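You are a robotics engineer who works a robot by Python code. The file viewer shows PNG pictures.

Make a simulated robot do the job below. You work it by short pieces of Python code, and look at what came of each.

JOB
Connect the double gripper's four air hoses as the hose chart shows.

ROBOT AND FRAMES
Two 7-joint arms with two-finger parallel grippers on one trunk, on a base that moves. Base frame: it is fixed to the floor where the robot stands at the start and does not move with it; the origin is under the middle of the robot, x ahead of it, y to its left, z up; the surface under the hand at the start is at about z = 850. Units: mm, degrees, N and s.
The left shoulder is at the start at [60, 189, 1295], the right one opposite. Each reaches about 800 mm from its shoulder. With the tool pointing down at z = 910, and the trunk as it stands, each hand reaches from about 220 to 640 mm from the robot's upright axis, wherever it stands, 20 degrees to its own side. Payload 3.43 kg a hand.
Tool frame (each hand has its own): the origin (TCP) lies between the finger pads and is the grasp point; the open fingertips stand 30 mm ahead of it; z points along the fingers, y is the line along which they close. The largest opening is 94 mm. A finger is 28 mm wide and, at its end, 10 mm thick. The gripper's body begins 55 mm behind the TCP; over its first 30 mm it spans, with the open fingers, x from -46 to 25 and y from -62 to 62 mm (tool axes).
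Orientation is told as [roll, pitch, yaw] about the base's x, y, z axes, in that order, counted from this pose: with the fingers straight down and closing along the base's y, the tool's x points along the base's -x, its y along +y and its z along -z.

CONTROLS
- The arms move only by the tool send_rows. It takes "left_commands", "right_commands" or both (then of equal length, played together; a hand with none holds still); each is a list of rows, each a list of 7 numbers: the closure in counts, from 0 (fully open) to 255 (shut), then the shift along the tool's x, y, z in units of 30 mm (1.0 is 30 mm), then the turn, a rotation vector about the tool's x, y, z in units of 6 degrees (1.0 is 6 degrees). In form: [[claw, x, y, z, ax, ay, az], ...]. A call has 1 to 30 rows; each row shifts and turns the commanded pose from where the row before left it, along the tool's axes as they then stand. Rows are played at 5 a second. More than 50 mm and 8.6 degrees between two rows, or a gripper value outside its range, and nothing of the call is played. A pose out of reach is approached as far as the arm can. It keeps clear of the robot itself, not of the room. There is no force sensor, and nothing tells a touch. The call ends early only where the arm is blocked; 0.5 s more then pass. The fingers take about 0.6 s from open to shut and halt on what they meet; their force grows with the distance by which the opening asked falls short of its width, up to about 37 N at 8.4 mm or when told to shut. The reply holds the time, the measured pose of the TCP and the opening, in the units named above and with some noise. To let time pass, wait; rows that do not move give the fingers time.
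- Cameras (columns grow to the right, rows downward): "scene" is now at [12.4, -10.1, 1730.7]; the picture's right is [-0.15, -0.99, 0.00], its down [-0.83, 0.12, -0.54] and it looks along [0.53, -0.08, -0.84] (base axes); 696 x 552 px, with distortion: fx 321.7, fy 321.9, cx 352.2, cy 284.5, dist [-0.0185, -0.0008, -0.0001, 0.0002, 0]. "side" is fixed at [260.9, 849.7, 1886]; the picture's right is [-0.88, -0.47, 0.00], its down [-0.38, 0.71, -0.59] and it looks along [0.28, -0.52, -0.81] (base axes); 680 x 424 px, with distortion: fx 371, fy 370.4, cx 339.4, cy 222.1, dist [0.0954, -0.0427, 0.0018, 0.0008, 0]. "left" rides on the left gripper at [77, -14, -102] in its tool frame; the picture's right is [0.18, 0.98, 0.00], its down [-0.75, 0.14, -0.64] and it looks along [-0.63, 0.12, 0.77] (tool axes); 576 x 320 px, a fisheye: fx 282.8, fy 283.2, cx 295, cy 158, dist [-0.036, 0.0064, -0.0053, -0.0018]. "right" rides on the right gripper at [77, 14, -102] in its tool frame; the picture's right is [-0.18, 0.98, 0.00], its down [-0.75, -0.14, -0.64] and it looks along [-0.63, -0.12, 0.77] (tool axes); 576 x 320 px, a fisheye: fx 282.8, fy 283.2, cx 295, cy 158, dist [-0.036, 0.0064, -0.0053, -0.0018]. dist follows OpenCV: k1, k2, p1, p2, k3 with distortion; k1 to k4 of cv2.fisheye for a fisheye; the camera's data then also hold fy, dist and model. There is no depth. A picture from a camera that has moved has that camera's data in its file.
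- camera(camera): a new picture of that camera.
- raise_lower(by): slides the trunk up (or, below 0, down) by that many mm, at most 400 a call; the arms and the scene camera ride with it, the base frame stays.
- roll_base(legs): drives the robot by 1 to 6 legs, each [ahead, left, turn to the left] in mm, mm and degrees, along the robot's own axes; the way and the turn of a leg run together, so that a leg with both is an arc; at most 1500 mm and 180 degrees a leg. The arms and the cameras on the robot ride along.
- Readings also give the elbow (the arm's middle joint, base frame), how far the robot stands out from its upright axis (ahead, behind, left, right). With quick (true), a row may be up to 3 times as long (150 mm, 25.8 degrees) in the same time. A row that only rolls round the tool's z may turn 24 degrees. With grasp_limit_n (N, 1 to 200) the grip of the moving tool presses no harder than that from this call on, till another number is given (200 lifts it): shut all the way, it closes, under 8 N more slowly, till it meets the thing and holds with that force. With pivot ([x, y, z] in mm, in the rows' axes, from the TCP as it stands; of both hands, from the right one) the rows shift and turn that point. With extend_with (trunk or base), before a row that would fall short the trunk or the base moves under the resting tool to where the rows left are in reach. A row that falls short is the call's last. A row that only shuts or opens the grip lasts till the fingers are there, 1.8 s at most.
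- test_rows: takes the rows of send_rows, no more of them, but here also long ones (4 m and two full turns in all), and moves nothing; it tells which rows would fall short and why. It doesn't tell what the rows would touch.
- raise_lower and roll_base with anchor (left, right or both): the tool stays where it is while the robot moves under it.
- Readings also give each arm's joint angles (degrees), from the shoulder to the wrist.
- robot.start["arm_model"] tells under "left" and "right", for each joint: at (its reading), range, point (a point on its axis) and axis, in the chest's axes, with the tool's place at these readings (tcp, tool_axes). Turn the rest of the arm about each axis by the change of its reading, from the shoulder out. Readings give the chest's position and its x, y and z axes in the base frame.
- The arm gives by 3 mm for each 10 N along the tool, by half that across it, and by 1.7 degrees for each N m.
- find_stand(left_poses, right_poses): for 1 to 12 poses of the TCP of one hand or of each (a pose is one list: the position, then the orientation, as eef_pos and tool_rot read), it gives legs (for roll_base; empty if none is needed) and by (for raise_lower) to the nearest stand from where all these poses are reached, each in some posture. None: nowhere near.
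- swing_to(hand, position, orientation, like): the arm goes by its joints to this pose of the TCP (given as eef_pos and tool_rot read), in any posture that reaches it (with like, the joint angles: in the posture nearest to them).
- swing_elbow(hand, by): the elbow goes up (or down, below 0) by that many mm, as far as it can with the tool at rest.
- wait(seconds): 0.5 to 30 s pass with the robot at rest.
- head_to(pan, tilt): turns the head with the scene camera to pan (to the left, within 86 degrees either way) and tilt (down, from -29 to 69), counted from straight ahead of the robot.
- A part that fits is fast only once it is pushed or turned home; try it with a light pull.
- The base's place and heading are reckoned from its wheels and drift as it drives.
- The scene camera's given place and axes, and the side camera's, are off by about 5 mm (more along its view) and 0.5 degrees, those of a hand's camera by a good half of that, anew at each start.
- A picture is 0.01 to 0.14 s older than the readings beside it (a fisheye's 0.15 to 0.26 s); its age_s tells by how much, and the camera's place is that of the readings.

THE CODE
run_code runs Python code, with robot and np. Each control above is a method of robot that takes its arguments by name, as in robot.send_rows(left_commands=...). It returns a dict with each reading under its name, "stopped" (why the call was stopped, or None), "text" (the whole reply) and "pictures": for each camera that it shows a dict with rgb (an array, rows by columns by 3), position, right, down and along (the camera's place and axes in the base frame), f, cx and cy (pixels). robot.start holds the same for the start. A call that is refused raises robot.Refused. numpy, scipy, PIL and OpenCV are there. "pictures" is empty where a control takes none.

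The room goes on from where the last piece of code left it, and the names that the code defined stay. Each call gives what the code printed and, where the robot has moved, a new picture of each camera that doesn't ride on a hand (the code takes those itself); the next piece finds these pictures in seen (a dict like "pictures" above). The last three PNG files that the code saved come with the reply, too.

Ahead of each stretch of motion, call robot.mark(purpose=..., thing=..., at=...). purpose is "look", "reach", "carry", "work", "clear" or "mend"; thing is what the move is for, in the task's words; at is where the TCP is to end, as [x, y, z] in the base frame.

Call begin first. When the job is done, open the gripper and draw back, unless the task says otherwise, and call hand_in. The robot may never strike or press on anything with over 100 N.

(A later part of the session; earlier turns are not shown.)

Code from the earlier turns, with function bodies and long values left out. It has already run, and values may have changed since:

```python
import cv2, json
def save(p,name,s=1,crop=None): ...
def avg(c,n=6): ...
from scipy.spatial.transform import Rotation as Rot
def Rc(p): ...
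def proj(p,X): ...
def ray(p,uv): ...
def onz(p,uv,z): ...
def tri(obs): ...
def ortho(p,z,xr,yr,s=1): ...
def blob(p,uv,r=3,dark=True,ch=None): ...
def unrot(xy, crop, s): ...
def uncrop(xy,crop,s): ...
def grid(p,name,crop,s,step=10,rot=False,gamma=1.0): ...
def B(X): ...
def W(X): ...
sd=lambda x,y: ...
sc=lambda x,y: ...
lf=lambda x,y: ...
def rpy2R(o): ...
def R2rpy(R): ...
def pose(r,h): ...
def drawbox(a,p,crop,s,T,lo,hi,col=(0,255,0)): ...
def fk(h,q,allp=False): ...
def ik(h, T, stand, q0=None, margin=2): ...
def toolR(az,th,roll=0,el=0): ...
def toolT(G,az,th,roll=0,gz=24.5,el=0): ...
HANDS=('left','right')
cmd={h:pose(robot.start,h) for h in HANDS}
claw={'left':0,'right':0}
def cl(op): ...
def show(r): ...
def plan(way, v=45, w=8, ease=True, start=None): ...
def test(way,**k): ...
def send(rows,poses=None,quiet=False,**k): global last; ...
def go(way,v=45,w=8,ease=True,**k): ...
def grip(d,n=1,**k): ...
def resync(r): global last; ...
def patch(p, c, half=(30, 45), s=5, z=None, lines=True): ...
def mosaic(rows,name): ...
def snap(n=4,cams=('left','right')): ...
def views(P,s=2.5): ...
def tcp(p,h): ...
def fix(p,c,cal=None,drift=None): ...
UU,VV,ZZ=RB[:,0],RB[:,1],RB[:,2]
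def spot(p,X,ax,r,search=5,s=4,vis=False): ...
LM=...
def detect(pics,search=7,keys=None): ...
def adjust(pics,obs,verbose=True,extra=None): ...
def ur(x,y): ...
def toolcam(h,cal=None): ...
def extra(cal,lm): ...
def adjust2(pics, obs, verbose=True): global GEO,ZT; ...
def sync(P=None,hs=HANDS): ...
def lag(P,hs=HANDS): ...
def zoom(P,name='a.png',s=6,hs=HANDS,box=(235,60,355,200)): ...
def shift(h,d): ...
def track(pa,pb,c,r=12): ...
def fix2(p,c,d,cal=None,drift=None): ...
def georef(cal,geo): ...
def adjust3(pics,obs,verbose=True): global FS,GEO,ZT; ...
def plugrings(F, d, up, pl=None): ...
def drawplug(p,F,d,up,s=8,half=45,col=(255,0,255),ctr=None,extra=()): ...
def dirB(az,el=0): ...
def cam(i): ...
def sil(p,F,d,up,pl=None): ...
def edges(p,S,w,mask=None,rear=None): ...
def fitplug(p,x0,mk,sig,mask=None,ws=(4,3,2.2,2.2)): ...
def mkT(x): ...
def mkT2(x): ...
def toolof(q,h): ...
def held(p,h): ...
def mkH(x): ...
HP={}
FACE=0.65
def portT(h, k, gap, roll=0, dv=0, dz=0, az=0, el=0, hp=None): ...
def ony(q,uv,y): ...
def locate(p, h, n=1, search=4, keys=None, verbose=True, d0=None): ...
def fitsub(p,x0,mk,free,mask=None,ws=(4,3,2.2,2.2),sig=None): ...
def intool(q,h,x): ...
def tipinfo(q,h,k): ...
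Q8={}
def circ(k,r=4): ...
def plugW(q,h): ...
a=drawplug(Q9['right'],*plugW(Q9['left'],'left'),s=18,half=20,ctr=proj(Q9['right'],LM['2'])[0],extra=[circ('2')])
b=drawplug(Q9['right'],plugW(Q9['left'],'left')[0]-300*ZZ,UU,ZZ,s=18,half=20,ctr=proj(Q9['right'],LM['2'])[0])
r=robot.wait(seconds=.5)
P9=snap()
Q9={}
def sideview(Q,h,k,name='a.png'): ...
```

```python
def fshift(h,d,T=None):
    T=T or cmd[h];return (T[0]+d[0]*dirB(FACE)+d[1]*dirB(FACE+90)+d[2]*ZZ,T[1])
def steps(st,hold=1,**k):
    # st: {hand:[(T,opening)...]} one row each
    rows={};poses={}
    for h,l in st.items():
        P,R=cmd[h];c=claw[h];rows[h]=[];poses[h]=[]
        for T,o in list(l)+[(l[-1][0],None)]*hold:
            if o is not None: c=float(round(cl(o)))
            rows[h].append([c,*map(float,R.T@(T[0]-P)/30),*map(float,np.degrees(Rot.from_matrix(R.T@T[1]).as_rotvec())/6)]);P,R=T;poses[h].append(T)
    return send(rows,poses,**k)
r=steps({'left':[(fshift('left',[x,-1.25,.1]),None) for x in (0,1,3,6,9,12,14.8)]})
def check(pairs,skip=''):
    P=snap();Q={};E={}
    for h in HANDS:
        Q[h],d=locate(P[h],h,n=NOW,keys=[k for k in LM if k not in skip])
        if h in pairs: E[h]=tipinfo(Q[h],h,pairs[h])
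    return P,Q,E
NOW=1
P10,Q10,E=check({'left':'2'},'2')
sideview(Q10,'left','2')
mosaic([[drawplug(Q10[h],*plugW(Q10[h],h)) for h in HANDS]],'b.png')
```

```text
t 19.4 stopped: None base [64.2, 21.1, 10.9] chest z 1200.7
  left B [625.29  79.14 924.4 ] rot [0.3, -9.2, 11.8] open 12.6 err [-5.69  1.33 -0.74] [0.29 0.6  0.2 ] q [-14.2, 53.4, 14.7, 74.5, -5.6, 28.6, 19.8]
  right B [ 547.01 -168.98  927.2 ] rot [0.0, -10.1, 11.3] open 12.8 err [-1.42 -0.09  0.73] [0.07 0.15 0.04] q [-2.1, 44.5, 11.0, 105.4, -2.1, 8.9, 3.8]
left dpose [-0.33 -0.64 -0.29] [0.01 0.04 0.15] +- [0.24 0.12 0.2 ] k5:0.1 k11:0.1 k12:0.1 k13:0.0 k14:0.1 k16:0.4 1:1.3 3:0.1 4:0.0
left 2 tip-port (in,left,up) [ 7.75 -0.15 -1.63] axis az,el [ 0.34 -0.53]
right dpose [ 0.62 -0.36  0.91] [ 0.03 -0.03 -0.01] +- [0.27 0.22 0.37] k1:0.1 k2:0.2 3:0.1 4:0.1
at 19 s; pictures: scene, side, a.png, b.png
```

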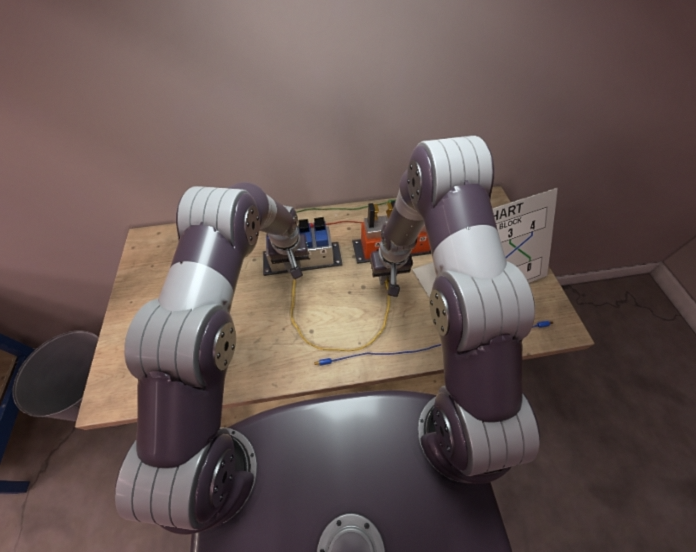

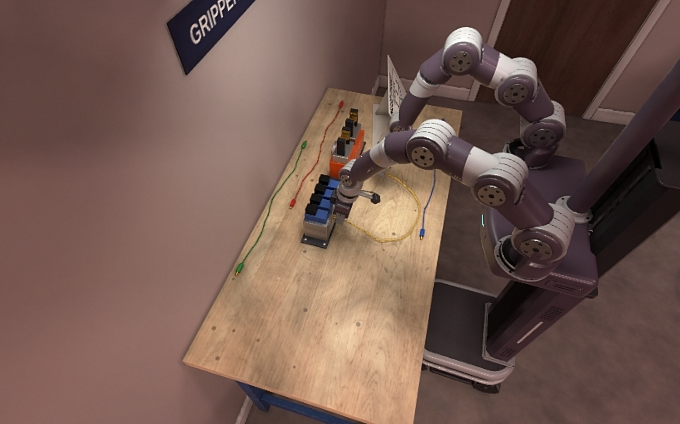

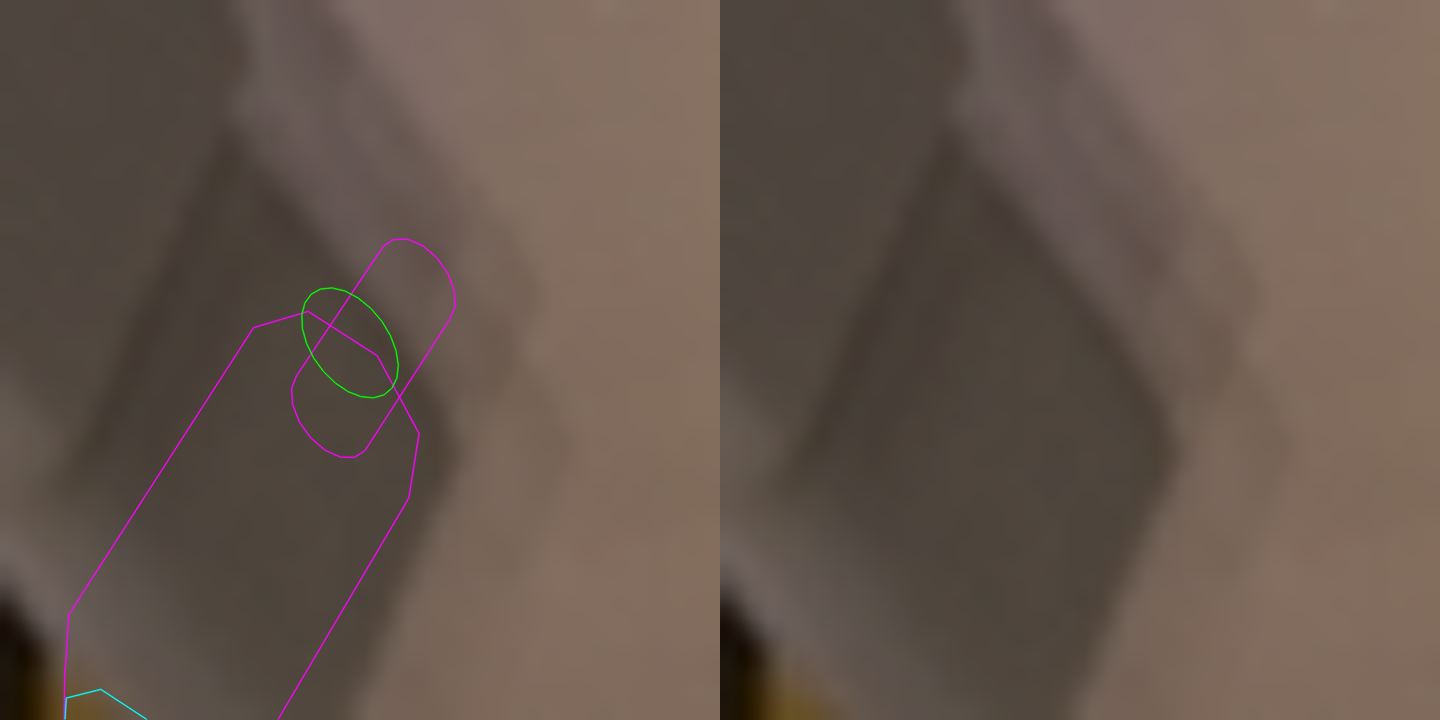

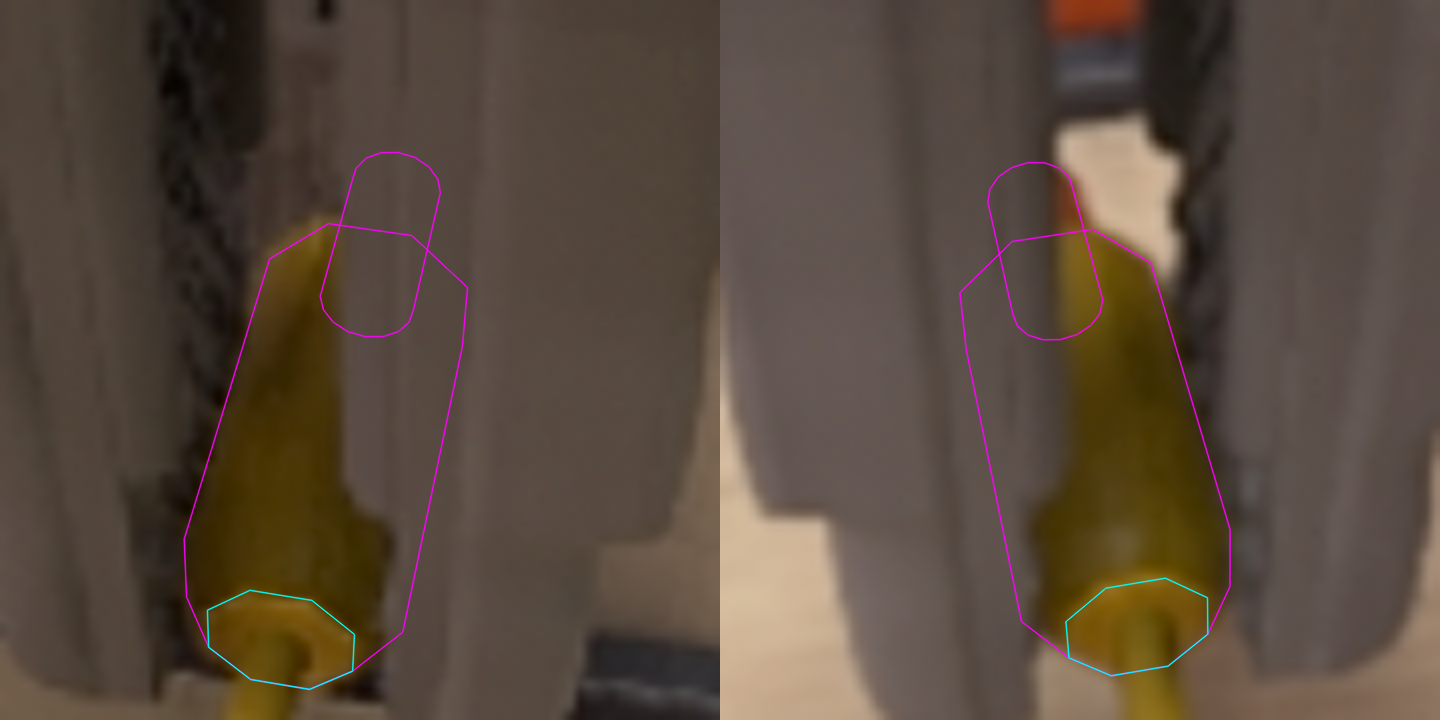

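```python
r=steps({'left':[(fshift('left',[x,0,z]),None) for x,z in ((1.5,.6),(3,1),(4,1.2))]},hold=2)
P11,Q11,E=check({'left':'2'},'12')
mosaic([[drawplug(Q11[h],*plugW(Q11[h],h)) for h in HANDS]],'b.png')
```

```text
t 20.5 stopped: None base [64.3, 21.1, 10.9] chest z 1200.7
  left B [630.65  78.41 924.5 ] rot [0.5, -9.1, 11.8] open 12.6 err [-4.33  0.55 -1.84] [0.48 0.71 0.23] q [-14.0, 54.2, 14.2, 73.3, -5.4, 29.5, 19.4]
  right B [ 547.38 -169.15  927.  ] rot [0.0, -10.1, 11.3] open 12.8 err [-1.05 -0.26  0.53] [0.07 0.15 0.04] q [-2.1, 44.5, 11.0, 105.4, -2.1, 8.9, 3.7]
left dpose [-0.1  -0.13 -0.97] [-0.03  0.04 -0.05] +- [0.25 0.13 0.22] k5:0.2 k11:0.1 k12:0.1 k13:0.1 k14:0.0 k16:0.2 3:0.1 4:0.1
left 2 tip-port (in,left,up) [11.64  0.1  -1.21] axis az,el [ 0.2  -0.67]
right dpose [ 0.51 -0.22  0.76] [ 0.03 -0.02 -0.  ] +- [0.26 0.22 0.37] k1:0.1 k2:0.2 3:0.1 4:0.1
at 21 s; pictures: scene, side, b.png
```

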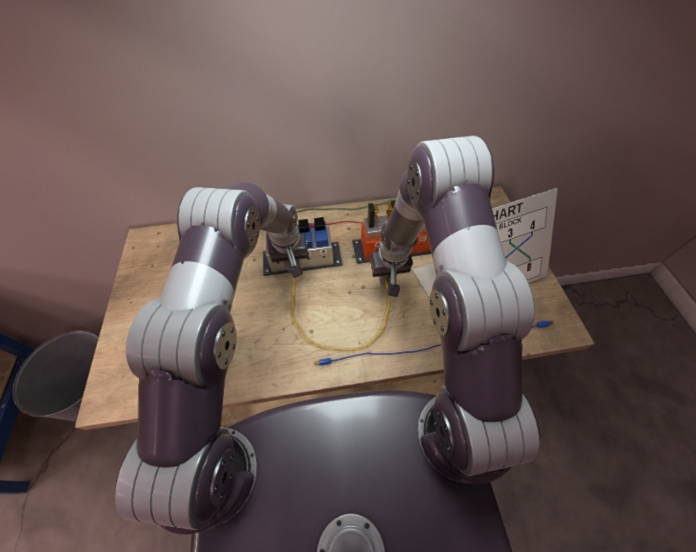

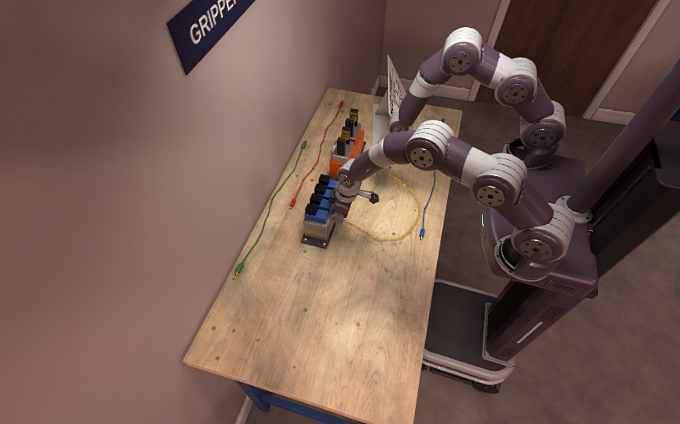

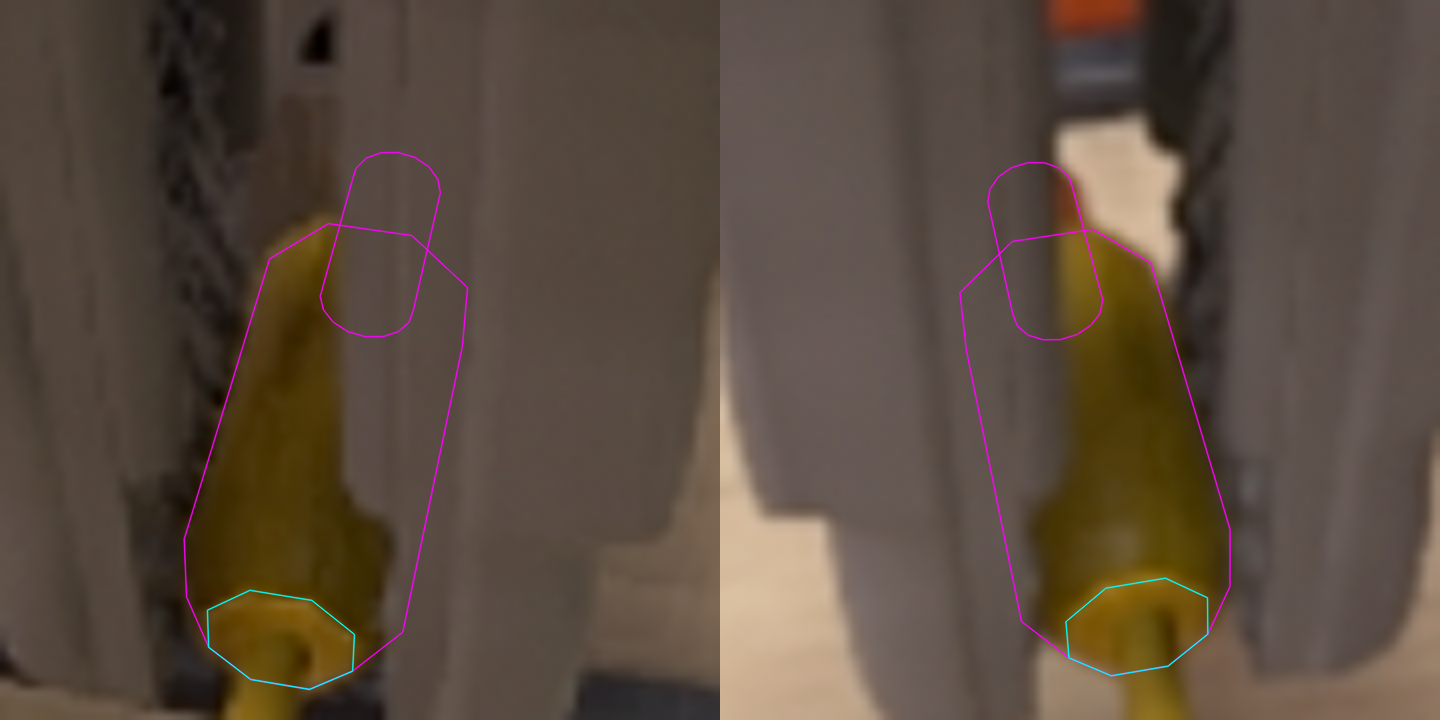

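```python
r=steps({'left':[(fshift('left',[x,0,z]),None) for x,z in ((1,.1),(2,.2))]},hold=2)
P12,Q12,E=check({'left':'2'},'12')
mosaic([[drawplug(Q12[h],*plugW(Q12[h],h)) for h in HANDS]],'b.png')
```

```text
t 21.4 stopped: None base [64.3, 21.1, 10.9] chest z 1200.7
  left B [631.51  78.65 924.5 ] rot [0.5, -9.0, 11.8] open 12.6 err [-5.47  0.77 -2.04] [0.48 0.81 0.23] q [-14.0, 54.5, 14.0, 72.9, -5.3, 30.0, 19.2]
  right B [ 547.28 -169.13  927.1 ] rot [0.0, -10.1, 11.3] open 12.8 err [-1.15 -0.24  0.63] [0.07 0.15 0.04] q [-2.1, 44.5, 11.0, 105.4, -2.1, 8.9, 3.7]
left dpose [ 1.21  0.53 -0.87] [ 0.03 -0.02 -0.02] +- [0.24 0.13 0.22] k5:0.2 k11:0.0 k12:0.1 k13:0.1 k14:0.1 k16:0.0 3:0.1 4:0.1
left 2 tip-port (in,left,up) [12.83  0.14 -1.05] axis az,el [ 0.14 -0.81]
right dpose [ 0.31 -0.36  0.96] [ 0.03 -0.03 -0.  ] +- [0.27 0.22 0.37] k1:0.1 k2:0.2 3:0.1 4:0.1
at 21 s; pictures: scene, side, b.png
```

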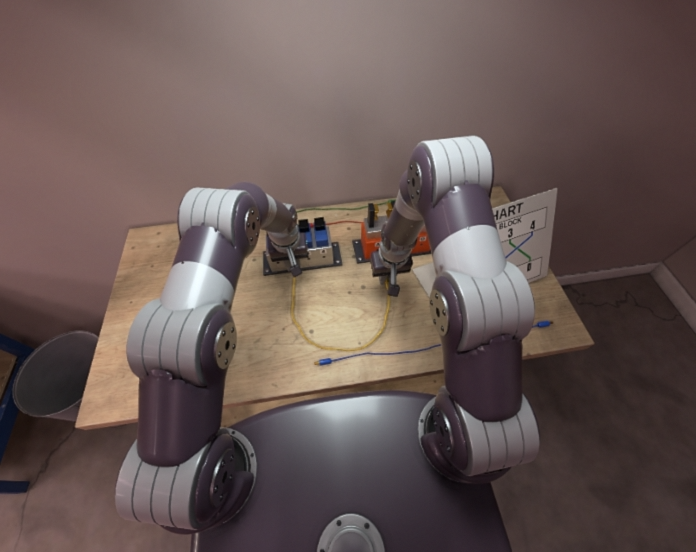

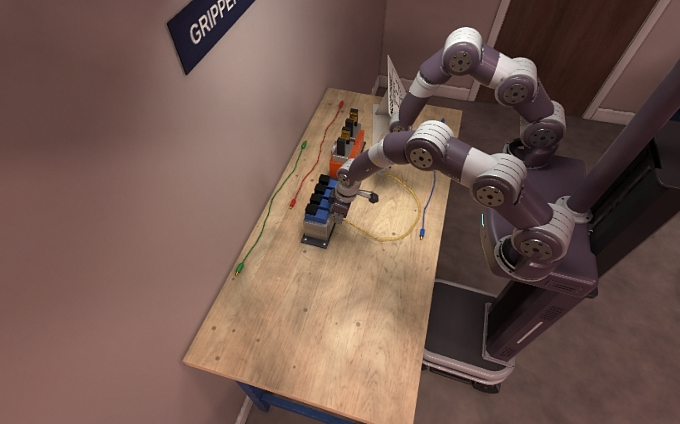

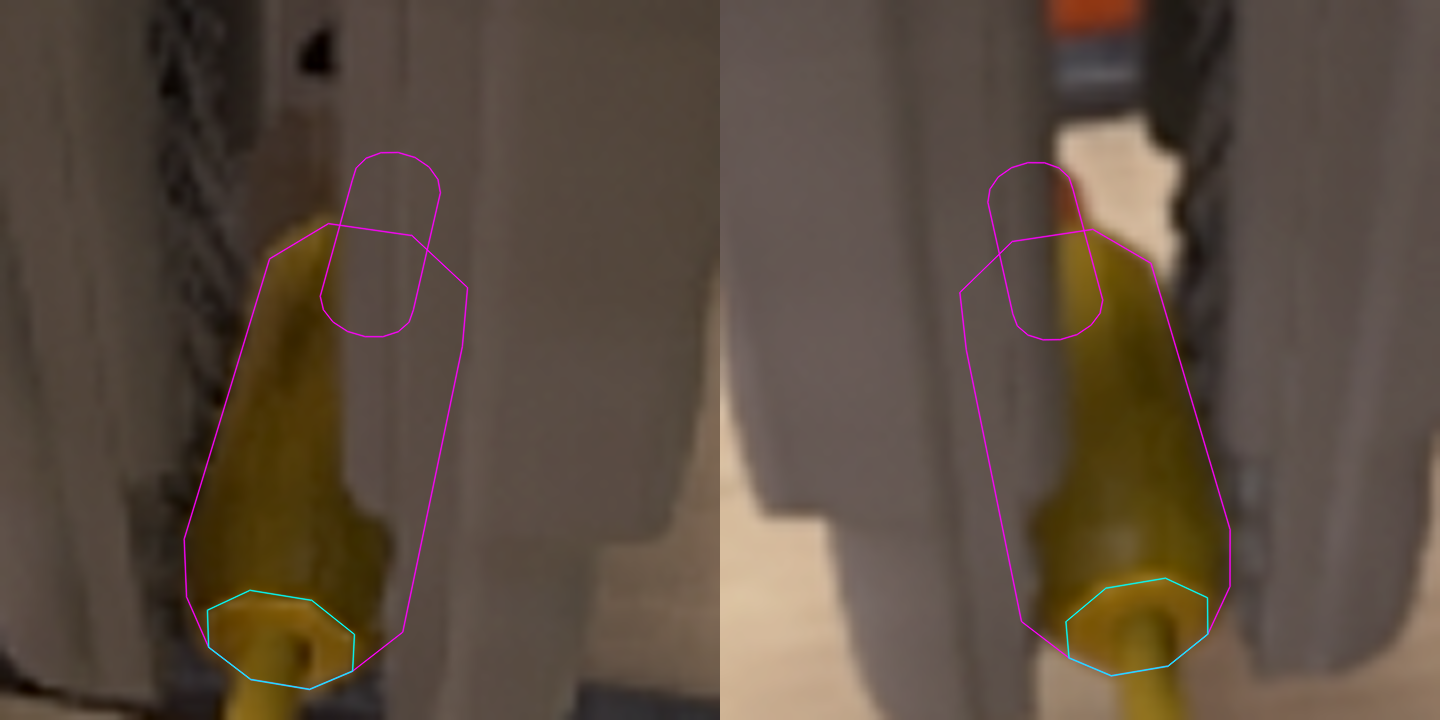

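```python
r=steps({'left':[(fshift('left',[1.5,0,0]),None)]},hold=2)
P13,Q13,E=check({'left':'2'},'12')
if E['left'][0]<13.4:
    robot.mark(purpose='work',thing='test pull on yellow plug in port 2',at=list(fshift('left',[-9.5,0,0])[0]))
    r=steps({'left':[(fshift('left',[x,0,z]),None) for x,z in ((-4,-.8),(-7.5,-1.4),(-9.5,-1.7))]},hold=2)
    P14,Q14,E=check({'left':'2'},'12')
    mosaic([[drawplug(Q[h],*plugW(Q[h],h)) for h,Q in (('left',Q13),('left',Q14))]],'b.png')
```

```text
t 22.1 stopped: None base [64.2, 21.1, 10.9] chest z 1199.2
  left B [631.61  78.63 924.6 ] rot [0.4, -8.8, 11.7] open 12.6 err [-6.87  0.73 -1.94] [0.38 1.   0.11] q [-13.9, 54.9, 13.8, 72.4, -5.1, 30.5, 19.1]
  right B [ 546.79 -169.04  927.2 ] rot [0.0, -10.1, 11.3] open 12.8 err [-1.64 -0.15  0.73] [0.07 0.15 0.04] q [-2.1, 44.6, 11.0, 105.2, -2.0, 9.0, 3.7]
left dpose [ 1.22  0.49 -0.8 ] [ 0.03 -0.02 -0.02] +- [0.24 0.13 0.22] k5:0.3 k11:0.0 k12:0.1 k13:0.0 k14:0.1 k16:0.0 3:0.1 4:0.1
left 2 tip-port (in,left,up) [12.86  0.14 -1.07] axis az,el [ 0.16 -0.94]
right dpose [ 0.11 -0.38  1.13] [ 0.04 -0.03 -0.  ] +- [0.27 0.22 0.37] k1:0.1 k2:0.2 3:0.1 4:0.1
t 23.2 stopped: None base [64.5, 21.1, 10.9] chest z 1199.4
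  left B [631.    78.64 924.  ] rot [0.1, -10.0, 12.0] open 12.6 err [ 2.02  0.86 -0.84] [ 0.1  -0.2   0.37] q [-14.1, 53.1, 15.0, 74.6, -6.1, 27.6, 20.3]
  right B [ 547.92 -167.42  926.5 ] rot [0.0, -10.0, 11.3] open 12.8 err [-0.51  1.47  0.03] [0.07 0.25 0.04] q [-2.1, 44.4, 11.1, 105.6, -2.1, 8.8, 3.8]
left dpose [ 0.03  0.65 -0.4 ] [ 0.01  0.01 -0.05] +- [0.25 0.13 0.22] k5:0.3 k11:0.0 k12:0.1 k13:0.1 k14:0.0 k16:0.2 3:0.0 4:0.0
left 2 tip-port (in,left,up) [12.99  0.05 -1.15] axis az,el [0.28 0.27]
right dpose [-0.17 -0.57 -0.08] [ 0.01 -0.01 -0.  ] +- [0.26 0.22 0.37] k1:0.1 k2:0.2 3:0.0 4:0.1
at 23 s; pictures: scene, side, b.png
```

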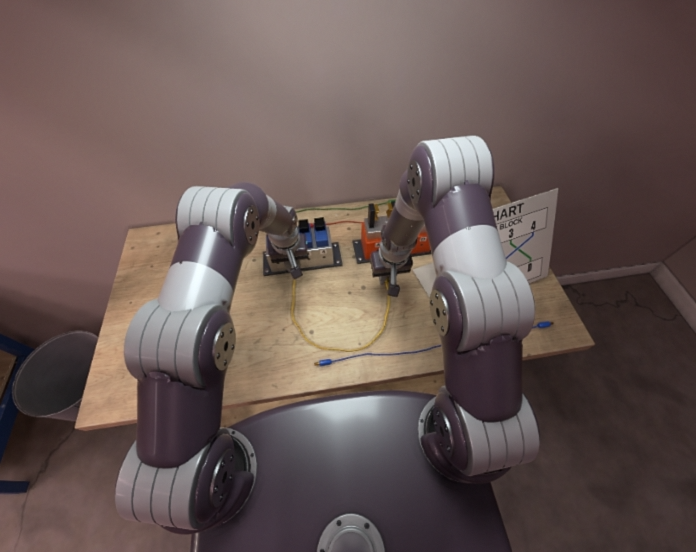

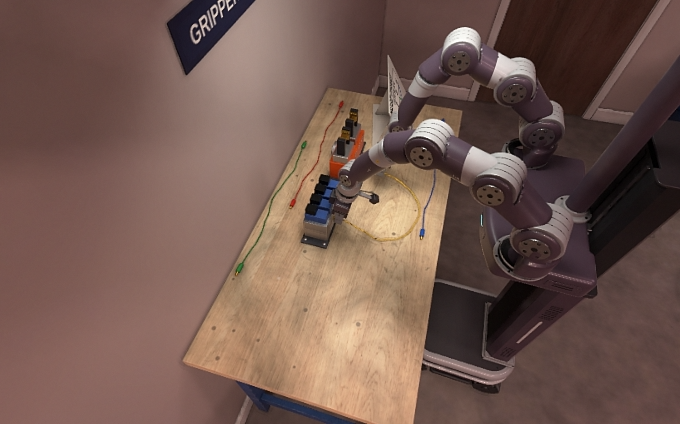

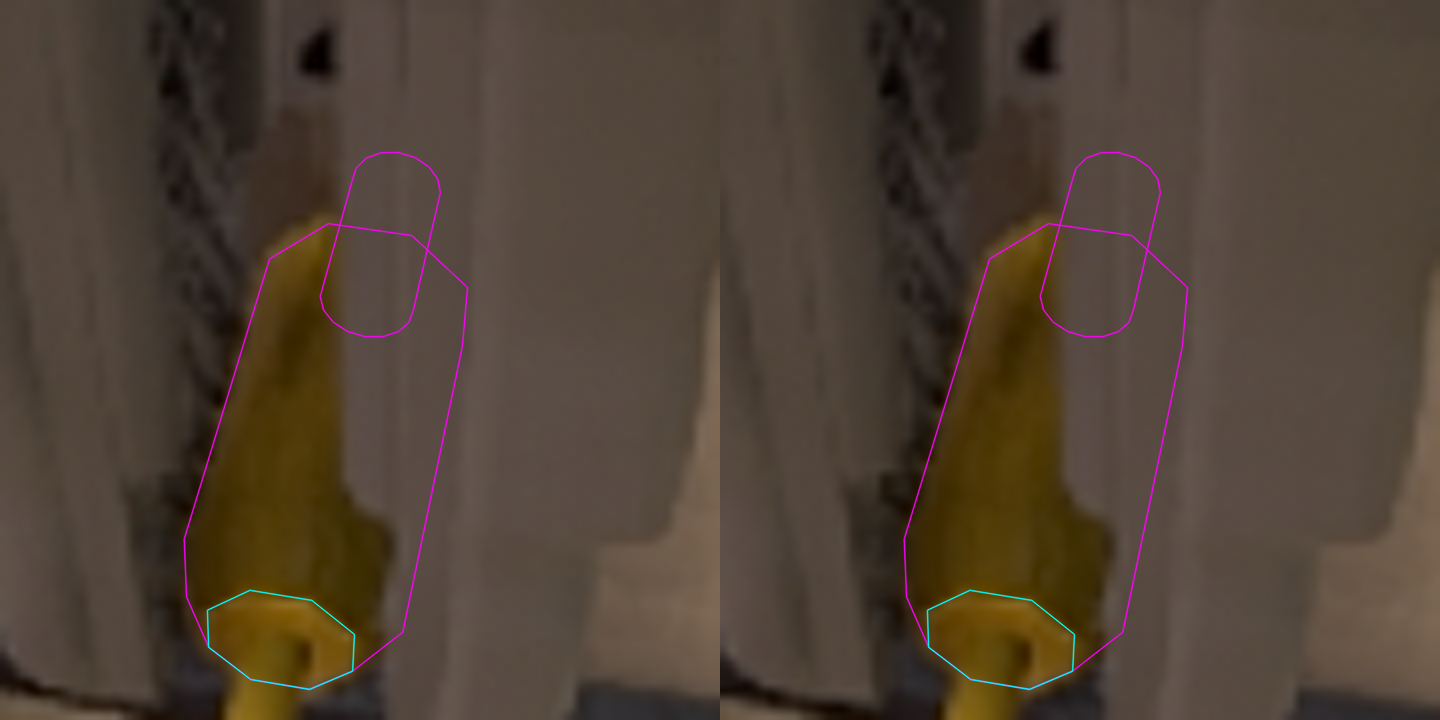

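```python
robot.mark(purpose='clear',thing='yellow plug in port 2',at=list(fshift('left',[-80,-15,55])[0]))
r=steps({'left':[(fshift('left',[2,0,0]),None),(fshift('left',[2,0,0]),34)]},hold=1,quiet=True)
robot.mark(purpose='carry',thing='yellow plug to port A',at=list(portT('right','A',0)[0]))
cmd['right']=toolof(Q14['right'],'right')
def gohold(way,hold=1,v=45,w=8,**k):
    rows,poses=plan(way,v,w)
    for h in rows:
        rows[h]+=[[rows[h][-1][0],0,0,0,0,0,0]]*hold;poses[h]+=[poses[h][-1]]*hold
    return send(rows,poses,**k)
r=gohold({'left':[(fshift('left',[-8,0,25]),36),(fshift('left',[-80,-15,55]),40)],'right':[(portT('right','A',60),None),(portT('right','A',16.5,dz=-.3),None)]},v=28)
P15,Q15,E=check({'right':'A'},'A2');views(P15);sideview(Q15,'right','A')
```

```text
t 26.2 stopped: None base [64.3, 21.1, 10.9] chest z 1199.0
  left B [550.55  60.46 980.7 ] rot [0.5, -9.8, 11.4] open 40.4 err [-0.6  -1.44  0.86] [ 0.49  0.   -0.16] q [-19.3, 34.0, 20.6, 93.6, -9.5, 22.8, 28.2]
  right B [ 614.48 -166.71  925.1 ] rot [0.0, -10.1, 11.8] open 12.8 err [-3.25  0.29  0.52] [-0.    0.    0.15] q [-2.1, 54.0, 5.8, 89.5, -0.6, 20.6, 1.7]
left dpose [-0.29  1.03 -1.06] [ 0.01  0.01 -0.05] +- [0.2  0.27 0.23] k1:0.1 k2:0.1 k5:0.2 k7:0.2 k12:0.2 k13:0.0 k14:0.0 k15:0.1 k16:0.1 D:0.3
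right dpose [0.89 0.32 0.03] [-0.01 -0.01  0.04] +- [0.17 0.23 0.15] 3:0.1 4:0.1 C:0.1 D:0.1
right A tip-port (in,left,up) [-6.12  1.17 -0.37] axis az,el [ 0.09 -0.09]
at 26 s; pictures: scene, side, left.png, right.png, a.png
```

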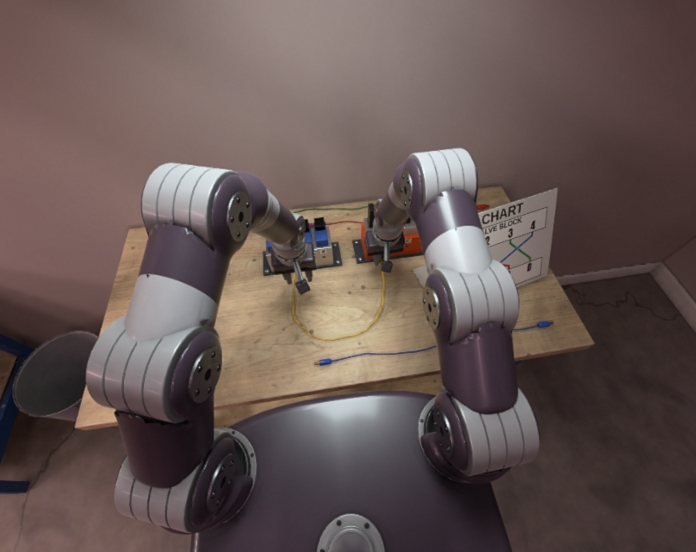

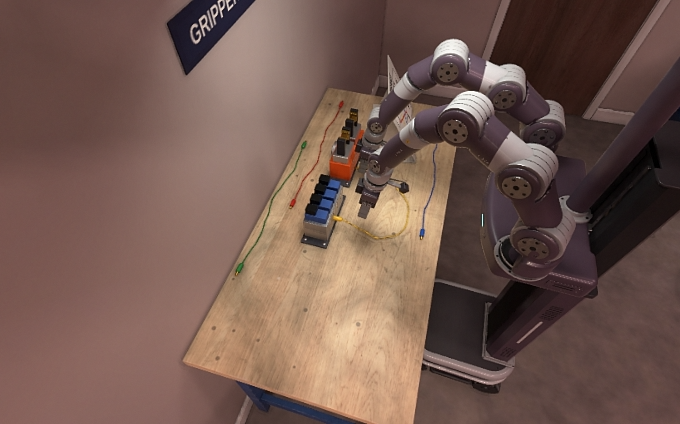

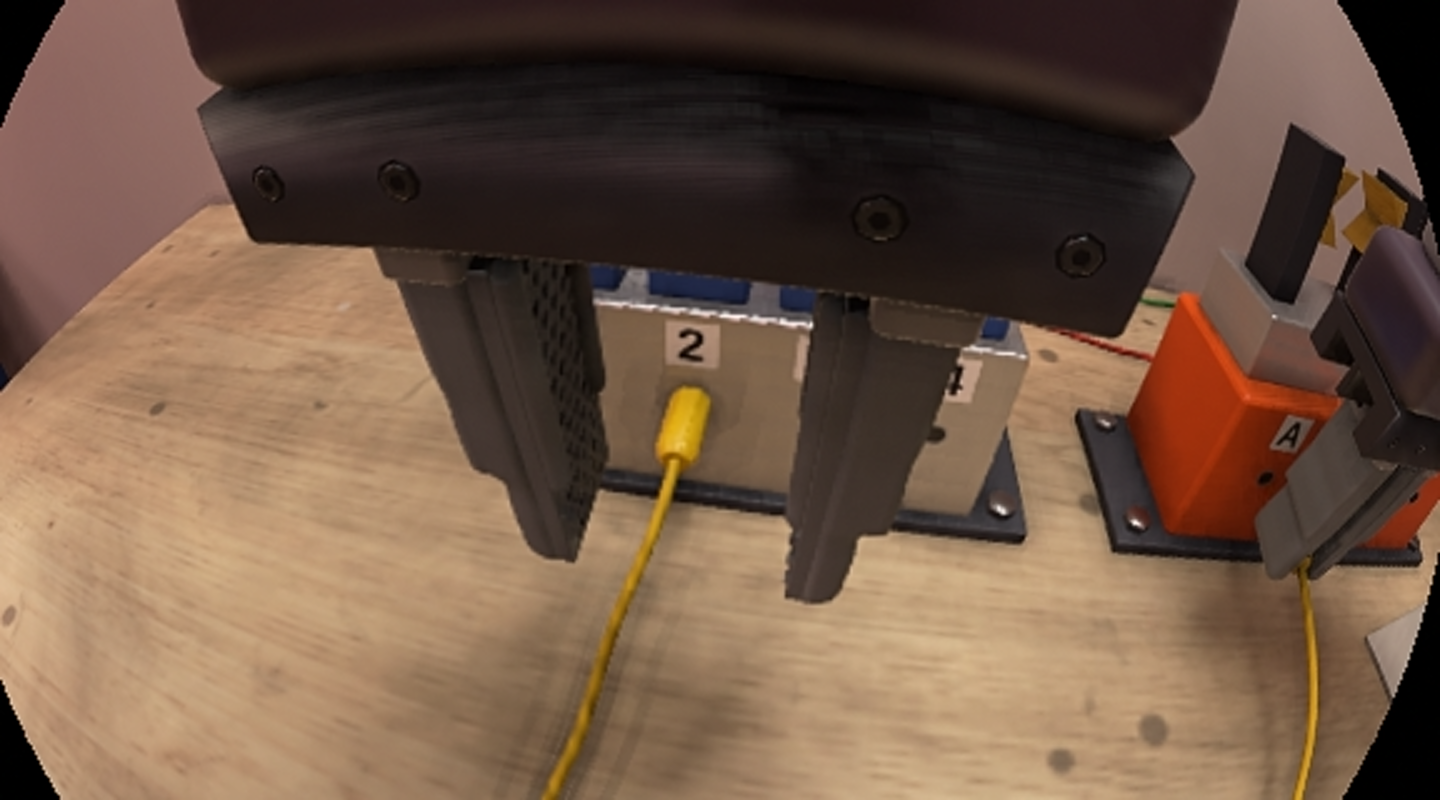

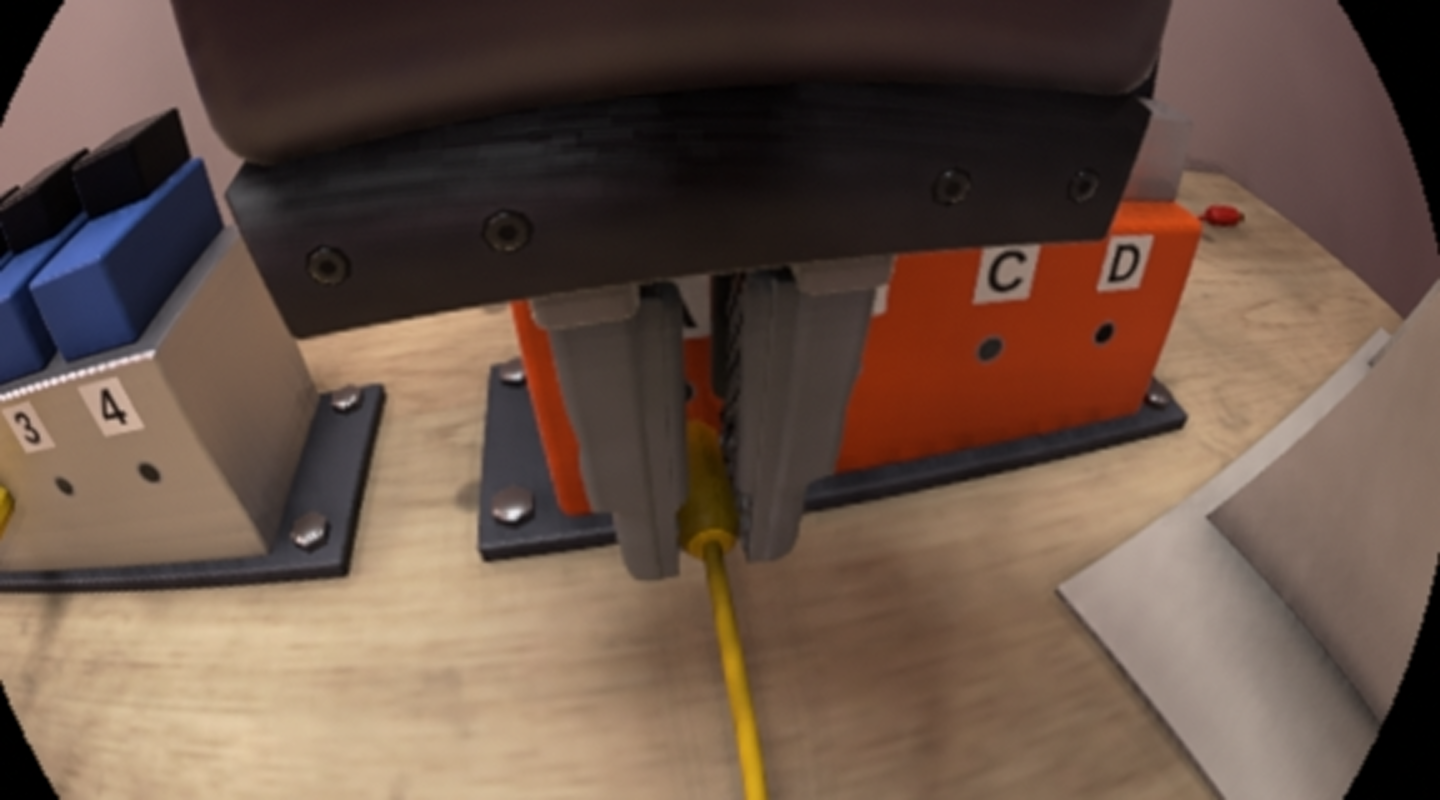

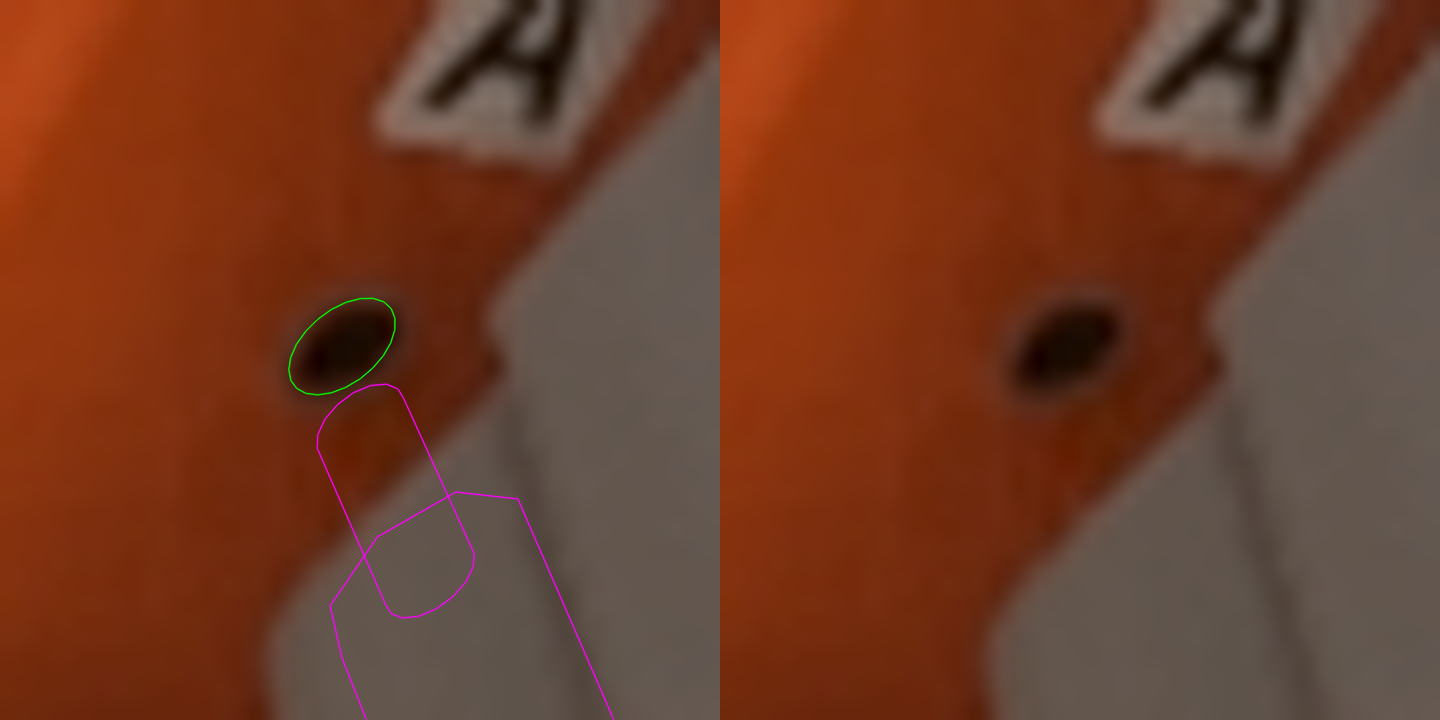

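```python
robot.mark(purpose='work',thing='yellow plug into port A',at=list(portT('right','A',0)[0]))
r=steps({'right':[(fshift('right',[2,-1.3,0]),None),(fshift('right',[4,-1.3,0]),None)]},hold=2)
P16,Q16,E=check({'right':'A'},'A2');e=E['right']
if abs(e[1])<.7 and abs(e[2]+.3)<.7:
    d=-e[0]
    r=steps({'right':[(fshift('right',[d+x,-e[1],z]),None) for x,z in ((0,0),(3,0),(6,.1),(9,.4),(12,.7),(15,1))]},hold=2)
    P17,Q17,E=check({'right':'A'},'A2')
    mosaic([[drawplug(Q['right'],*plugW(Q['right'],'right')) for Q in (Q16,Q17)]],'b.png')
```

```text
t 27.1 stopped: None base [64.3, 21.1, 10.9] chest z 1199.0
  left B [550.67  60.54 980.7 ] rot [0.5, -9.8, 11.4] open 40.4 err [-0.49 -1.36  0.86] [ 0.49  0.   -0.16] q [-19.3, 34.0, 20.6, 93.6, -9.5, 22.8, 28.2]
  right B [ 619.88 -167.25  925.  ] rot [0.0, -10.1, 11.8] open 12.8 err [-1.87  1.    0.42] [-0.    0.    0.15] q [-1.9, 54.7, 5.4, 88.3, -0.5, 21.4, 1.4]
left dpose [-0.2   0.89 -1.11] [ 0.01  0.02 -0.04] +- [0.2  0.26 0.23] k1:0.2 k2:0.1 k5:0.3 k7:0.2 k12:0.1 k13:0.0 k14:0.0 k15:0.1 k16:0.1 D:0.0
right dpose [-0.46 -0.6   0.34] [ 0.06  0.01 -0.05] +- [0.17 0.22 0.14] 3:0.1 4:0.1 C:0.1 D:0.1
right A tip-port (in,left,up) [-1.03 -0.1  -0.43] axis az,el [ 0.16 -0.09]
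t 28.8 stopped: None base [64.2, 21.1, 10.9] chest z 1200.1
  left B [550.49  60.17 980.9 ] rot [0.3, -9.8, 11.4] open 40.4 err [-0.66 -1.74  1.06] [ 0.3  0.  -0.2] q [-19.3, 34.3, 20.6, 93.3, -9.4, 22.9, 28.1]
  right B [ 631.06 -167.39  924.2 ] rot [0.1, -9.0, 12.0] open 12.8 err [-6.72  0.59 -1.38] [0.08 1.1  0.37] q [-1.8, 57.4, 3.9, 84.0, 0.1, 25.6, 0.6]
left dpose [-0.66  0.37  0.09] [0.02 0.02 0.  ] +- [0.2  0.27 0.24] k1:0.1 k2:0.1 k5:0.3 k7:0.1 k12:0.1 k13:0.1 k14:0.0 k15:0.1 k16:0.2 D:0.0
right dpose [ 0.89 -0.68 -0.64] [ 0.1   0.03 -0.02] +- [0.16 0.19 0.14] k7:0.9 3:0.2 4:0.1 B:0.7 C:0.4 D:0.3
right A tip-port (in,left,up) [ 8.32  0.08 -0.16] axis az,el [ 0.38 -1.05]
at 29 s; pictures: scene, side, b.png
```

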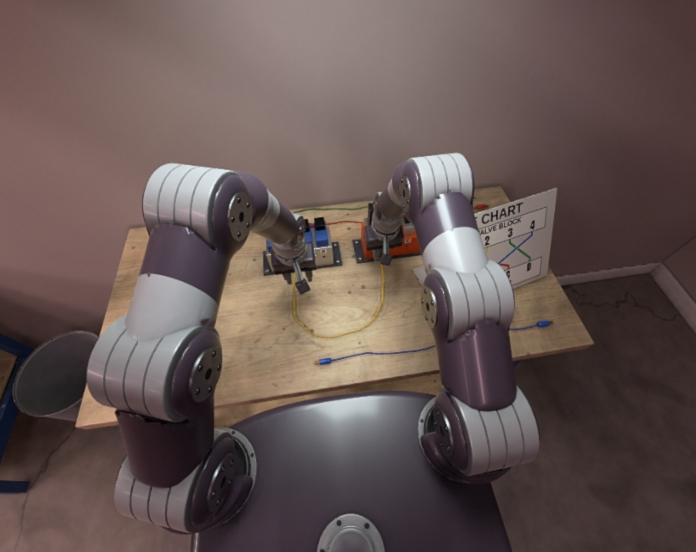

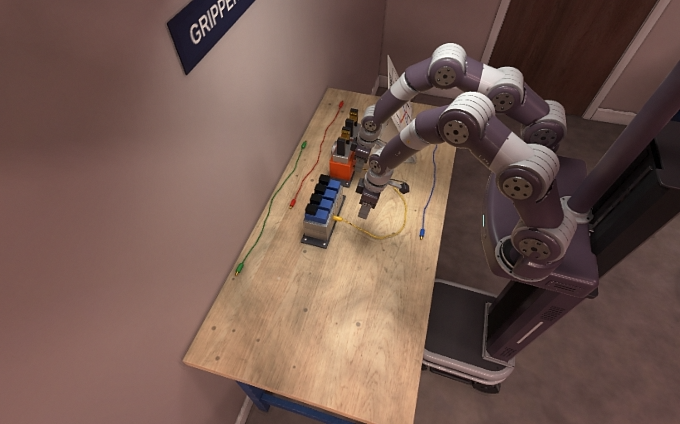

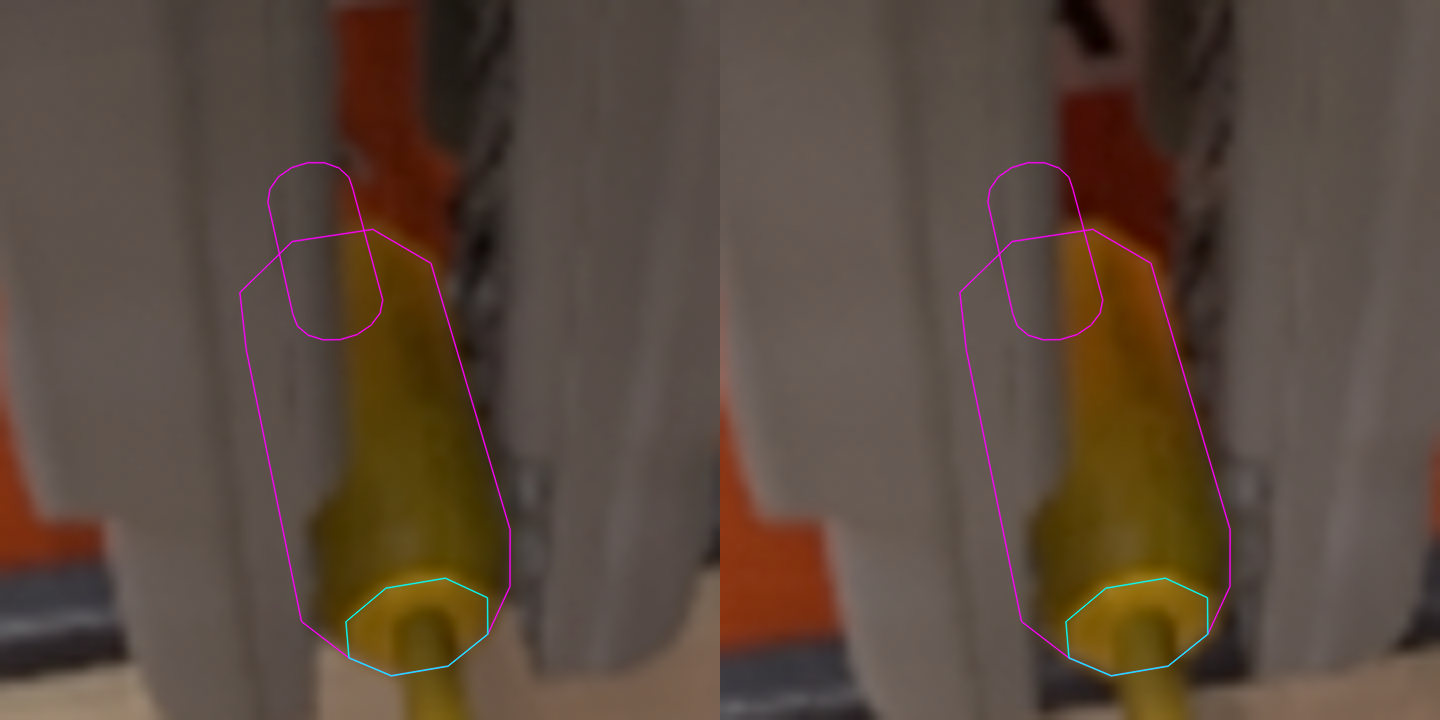

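```python
r=steps({'right':[(fshift('right',[x,0,z]),None) for x,z in ((2.5,.1),(4.8,.2),(6.6,.3))]},hold=2)
P18,Q18,E=check({'right':'A'},['A','B','2','k7'])
mosaic([[drawplug(Q['right'],*plugW(Q['right'],'right')) for Q in (Q17,Q18)]],'b.png');views(P18)
```

```text
t 29.9 stopped: None base [64.2, 21.0, 10.9] chest z 1198.8
  left B [548.1   60.43 979.4 ] rot [0.3, -9.9, 11.4] open 40.4 err [-3.05 -1.48 -0.44] [ 0.3 -0.1 -0.2] q [-19.3, 34.3, 20.6, 93.3, -9.4, 22.9, 28.1]
  right B [ 634.42 -166.31  924.4 ] rot [0.1, -8.7, 12.0] open 12.8 err [-9.95  1.59 -1.48] [0.08 1.4  0.37] q [-1.9, 58.4, 3.5, 82.5, -0.1, 26.9, 1.0]
left dpose [-0.17 -0.61  0.19] [-0.06  0.02  0.03] +- [0.2  0.27 0.22] k1:0.1 k2:0.2 k5:0.2 k12:0.3 k13:0.2 k14:0.1 k15:0.1 k16:0.2 C:0.0 D:0.1
right dpose [ 0.56 -0.23  0.98] [ 0.02 -0.   -0.02] +- [0.16 0.22 0.14] 3:0.1 4:0.0 C:0.0 D:0.0
right A tip-port (in,left,up) [12.54  0.31 -0.4 ] axis az,el [ 0.29 -1.2 ]
at 30 s; pictures: scene, side, b.png, left.png, right.png
```

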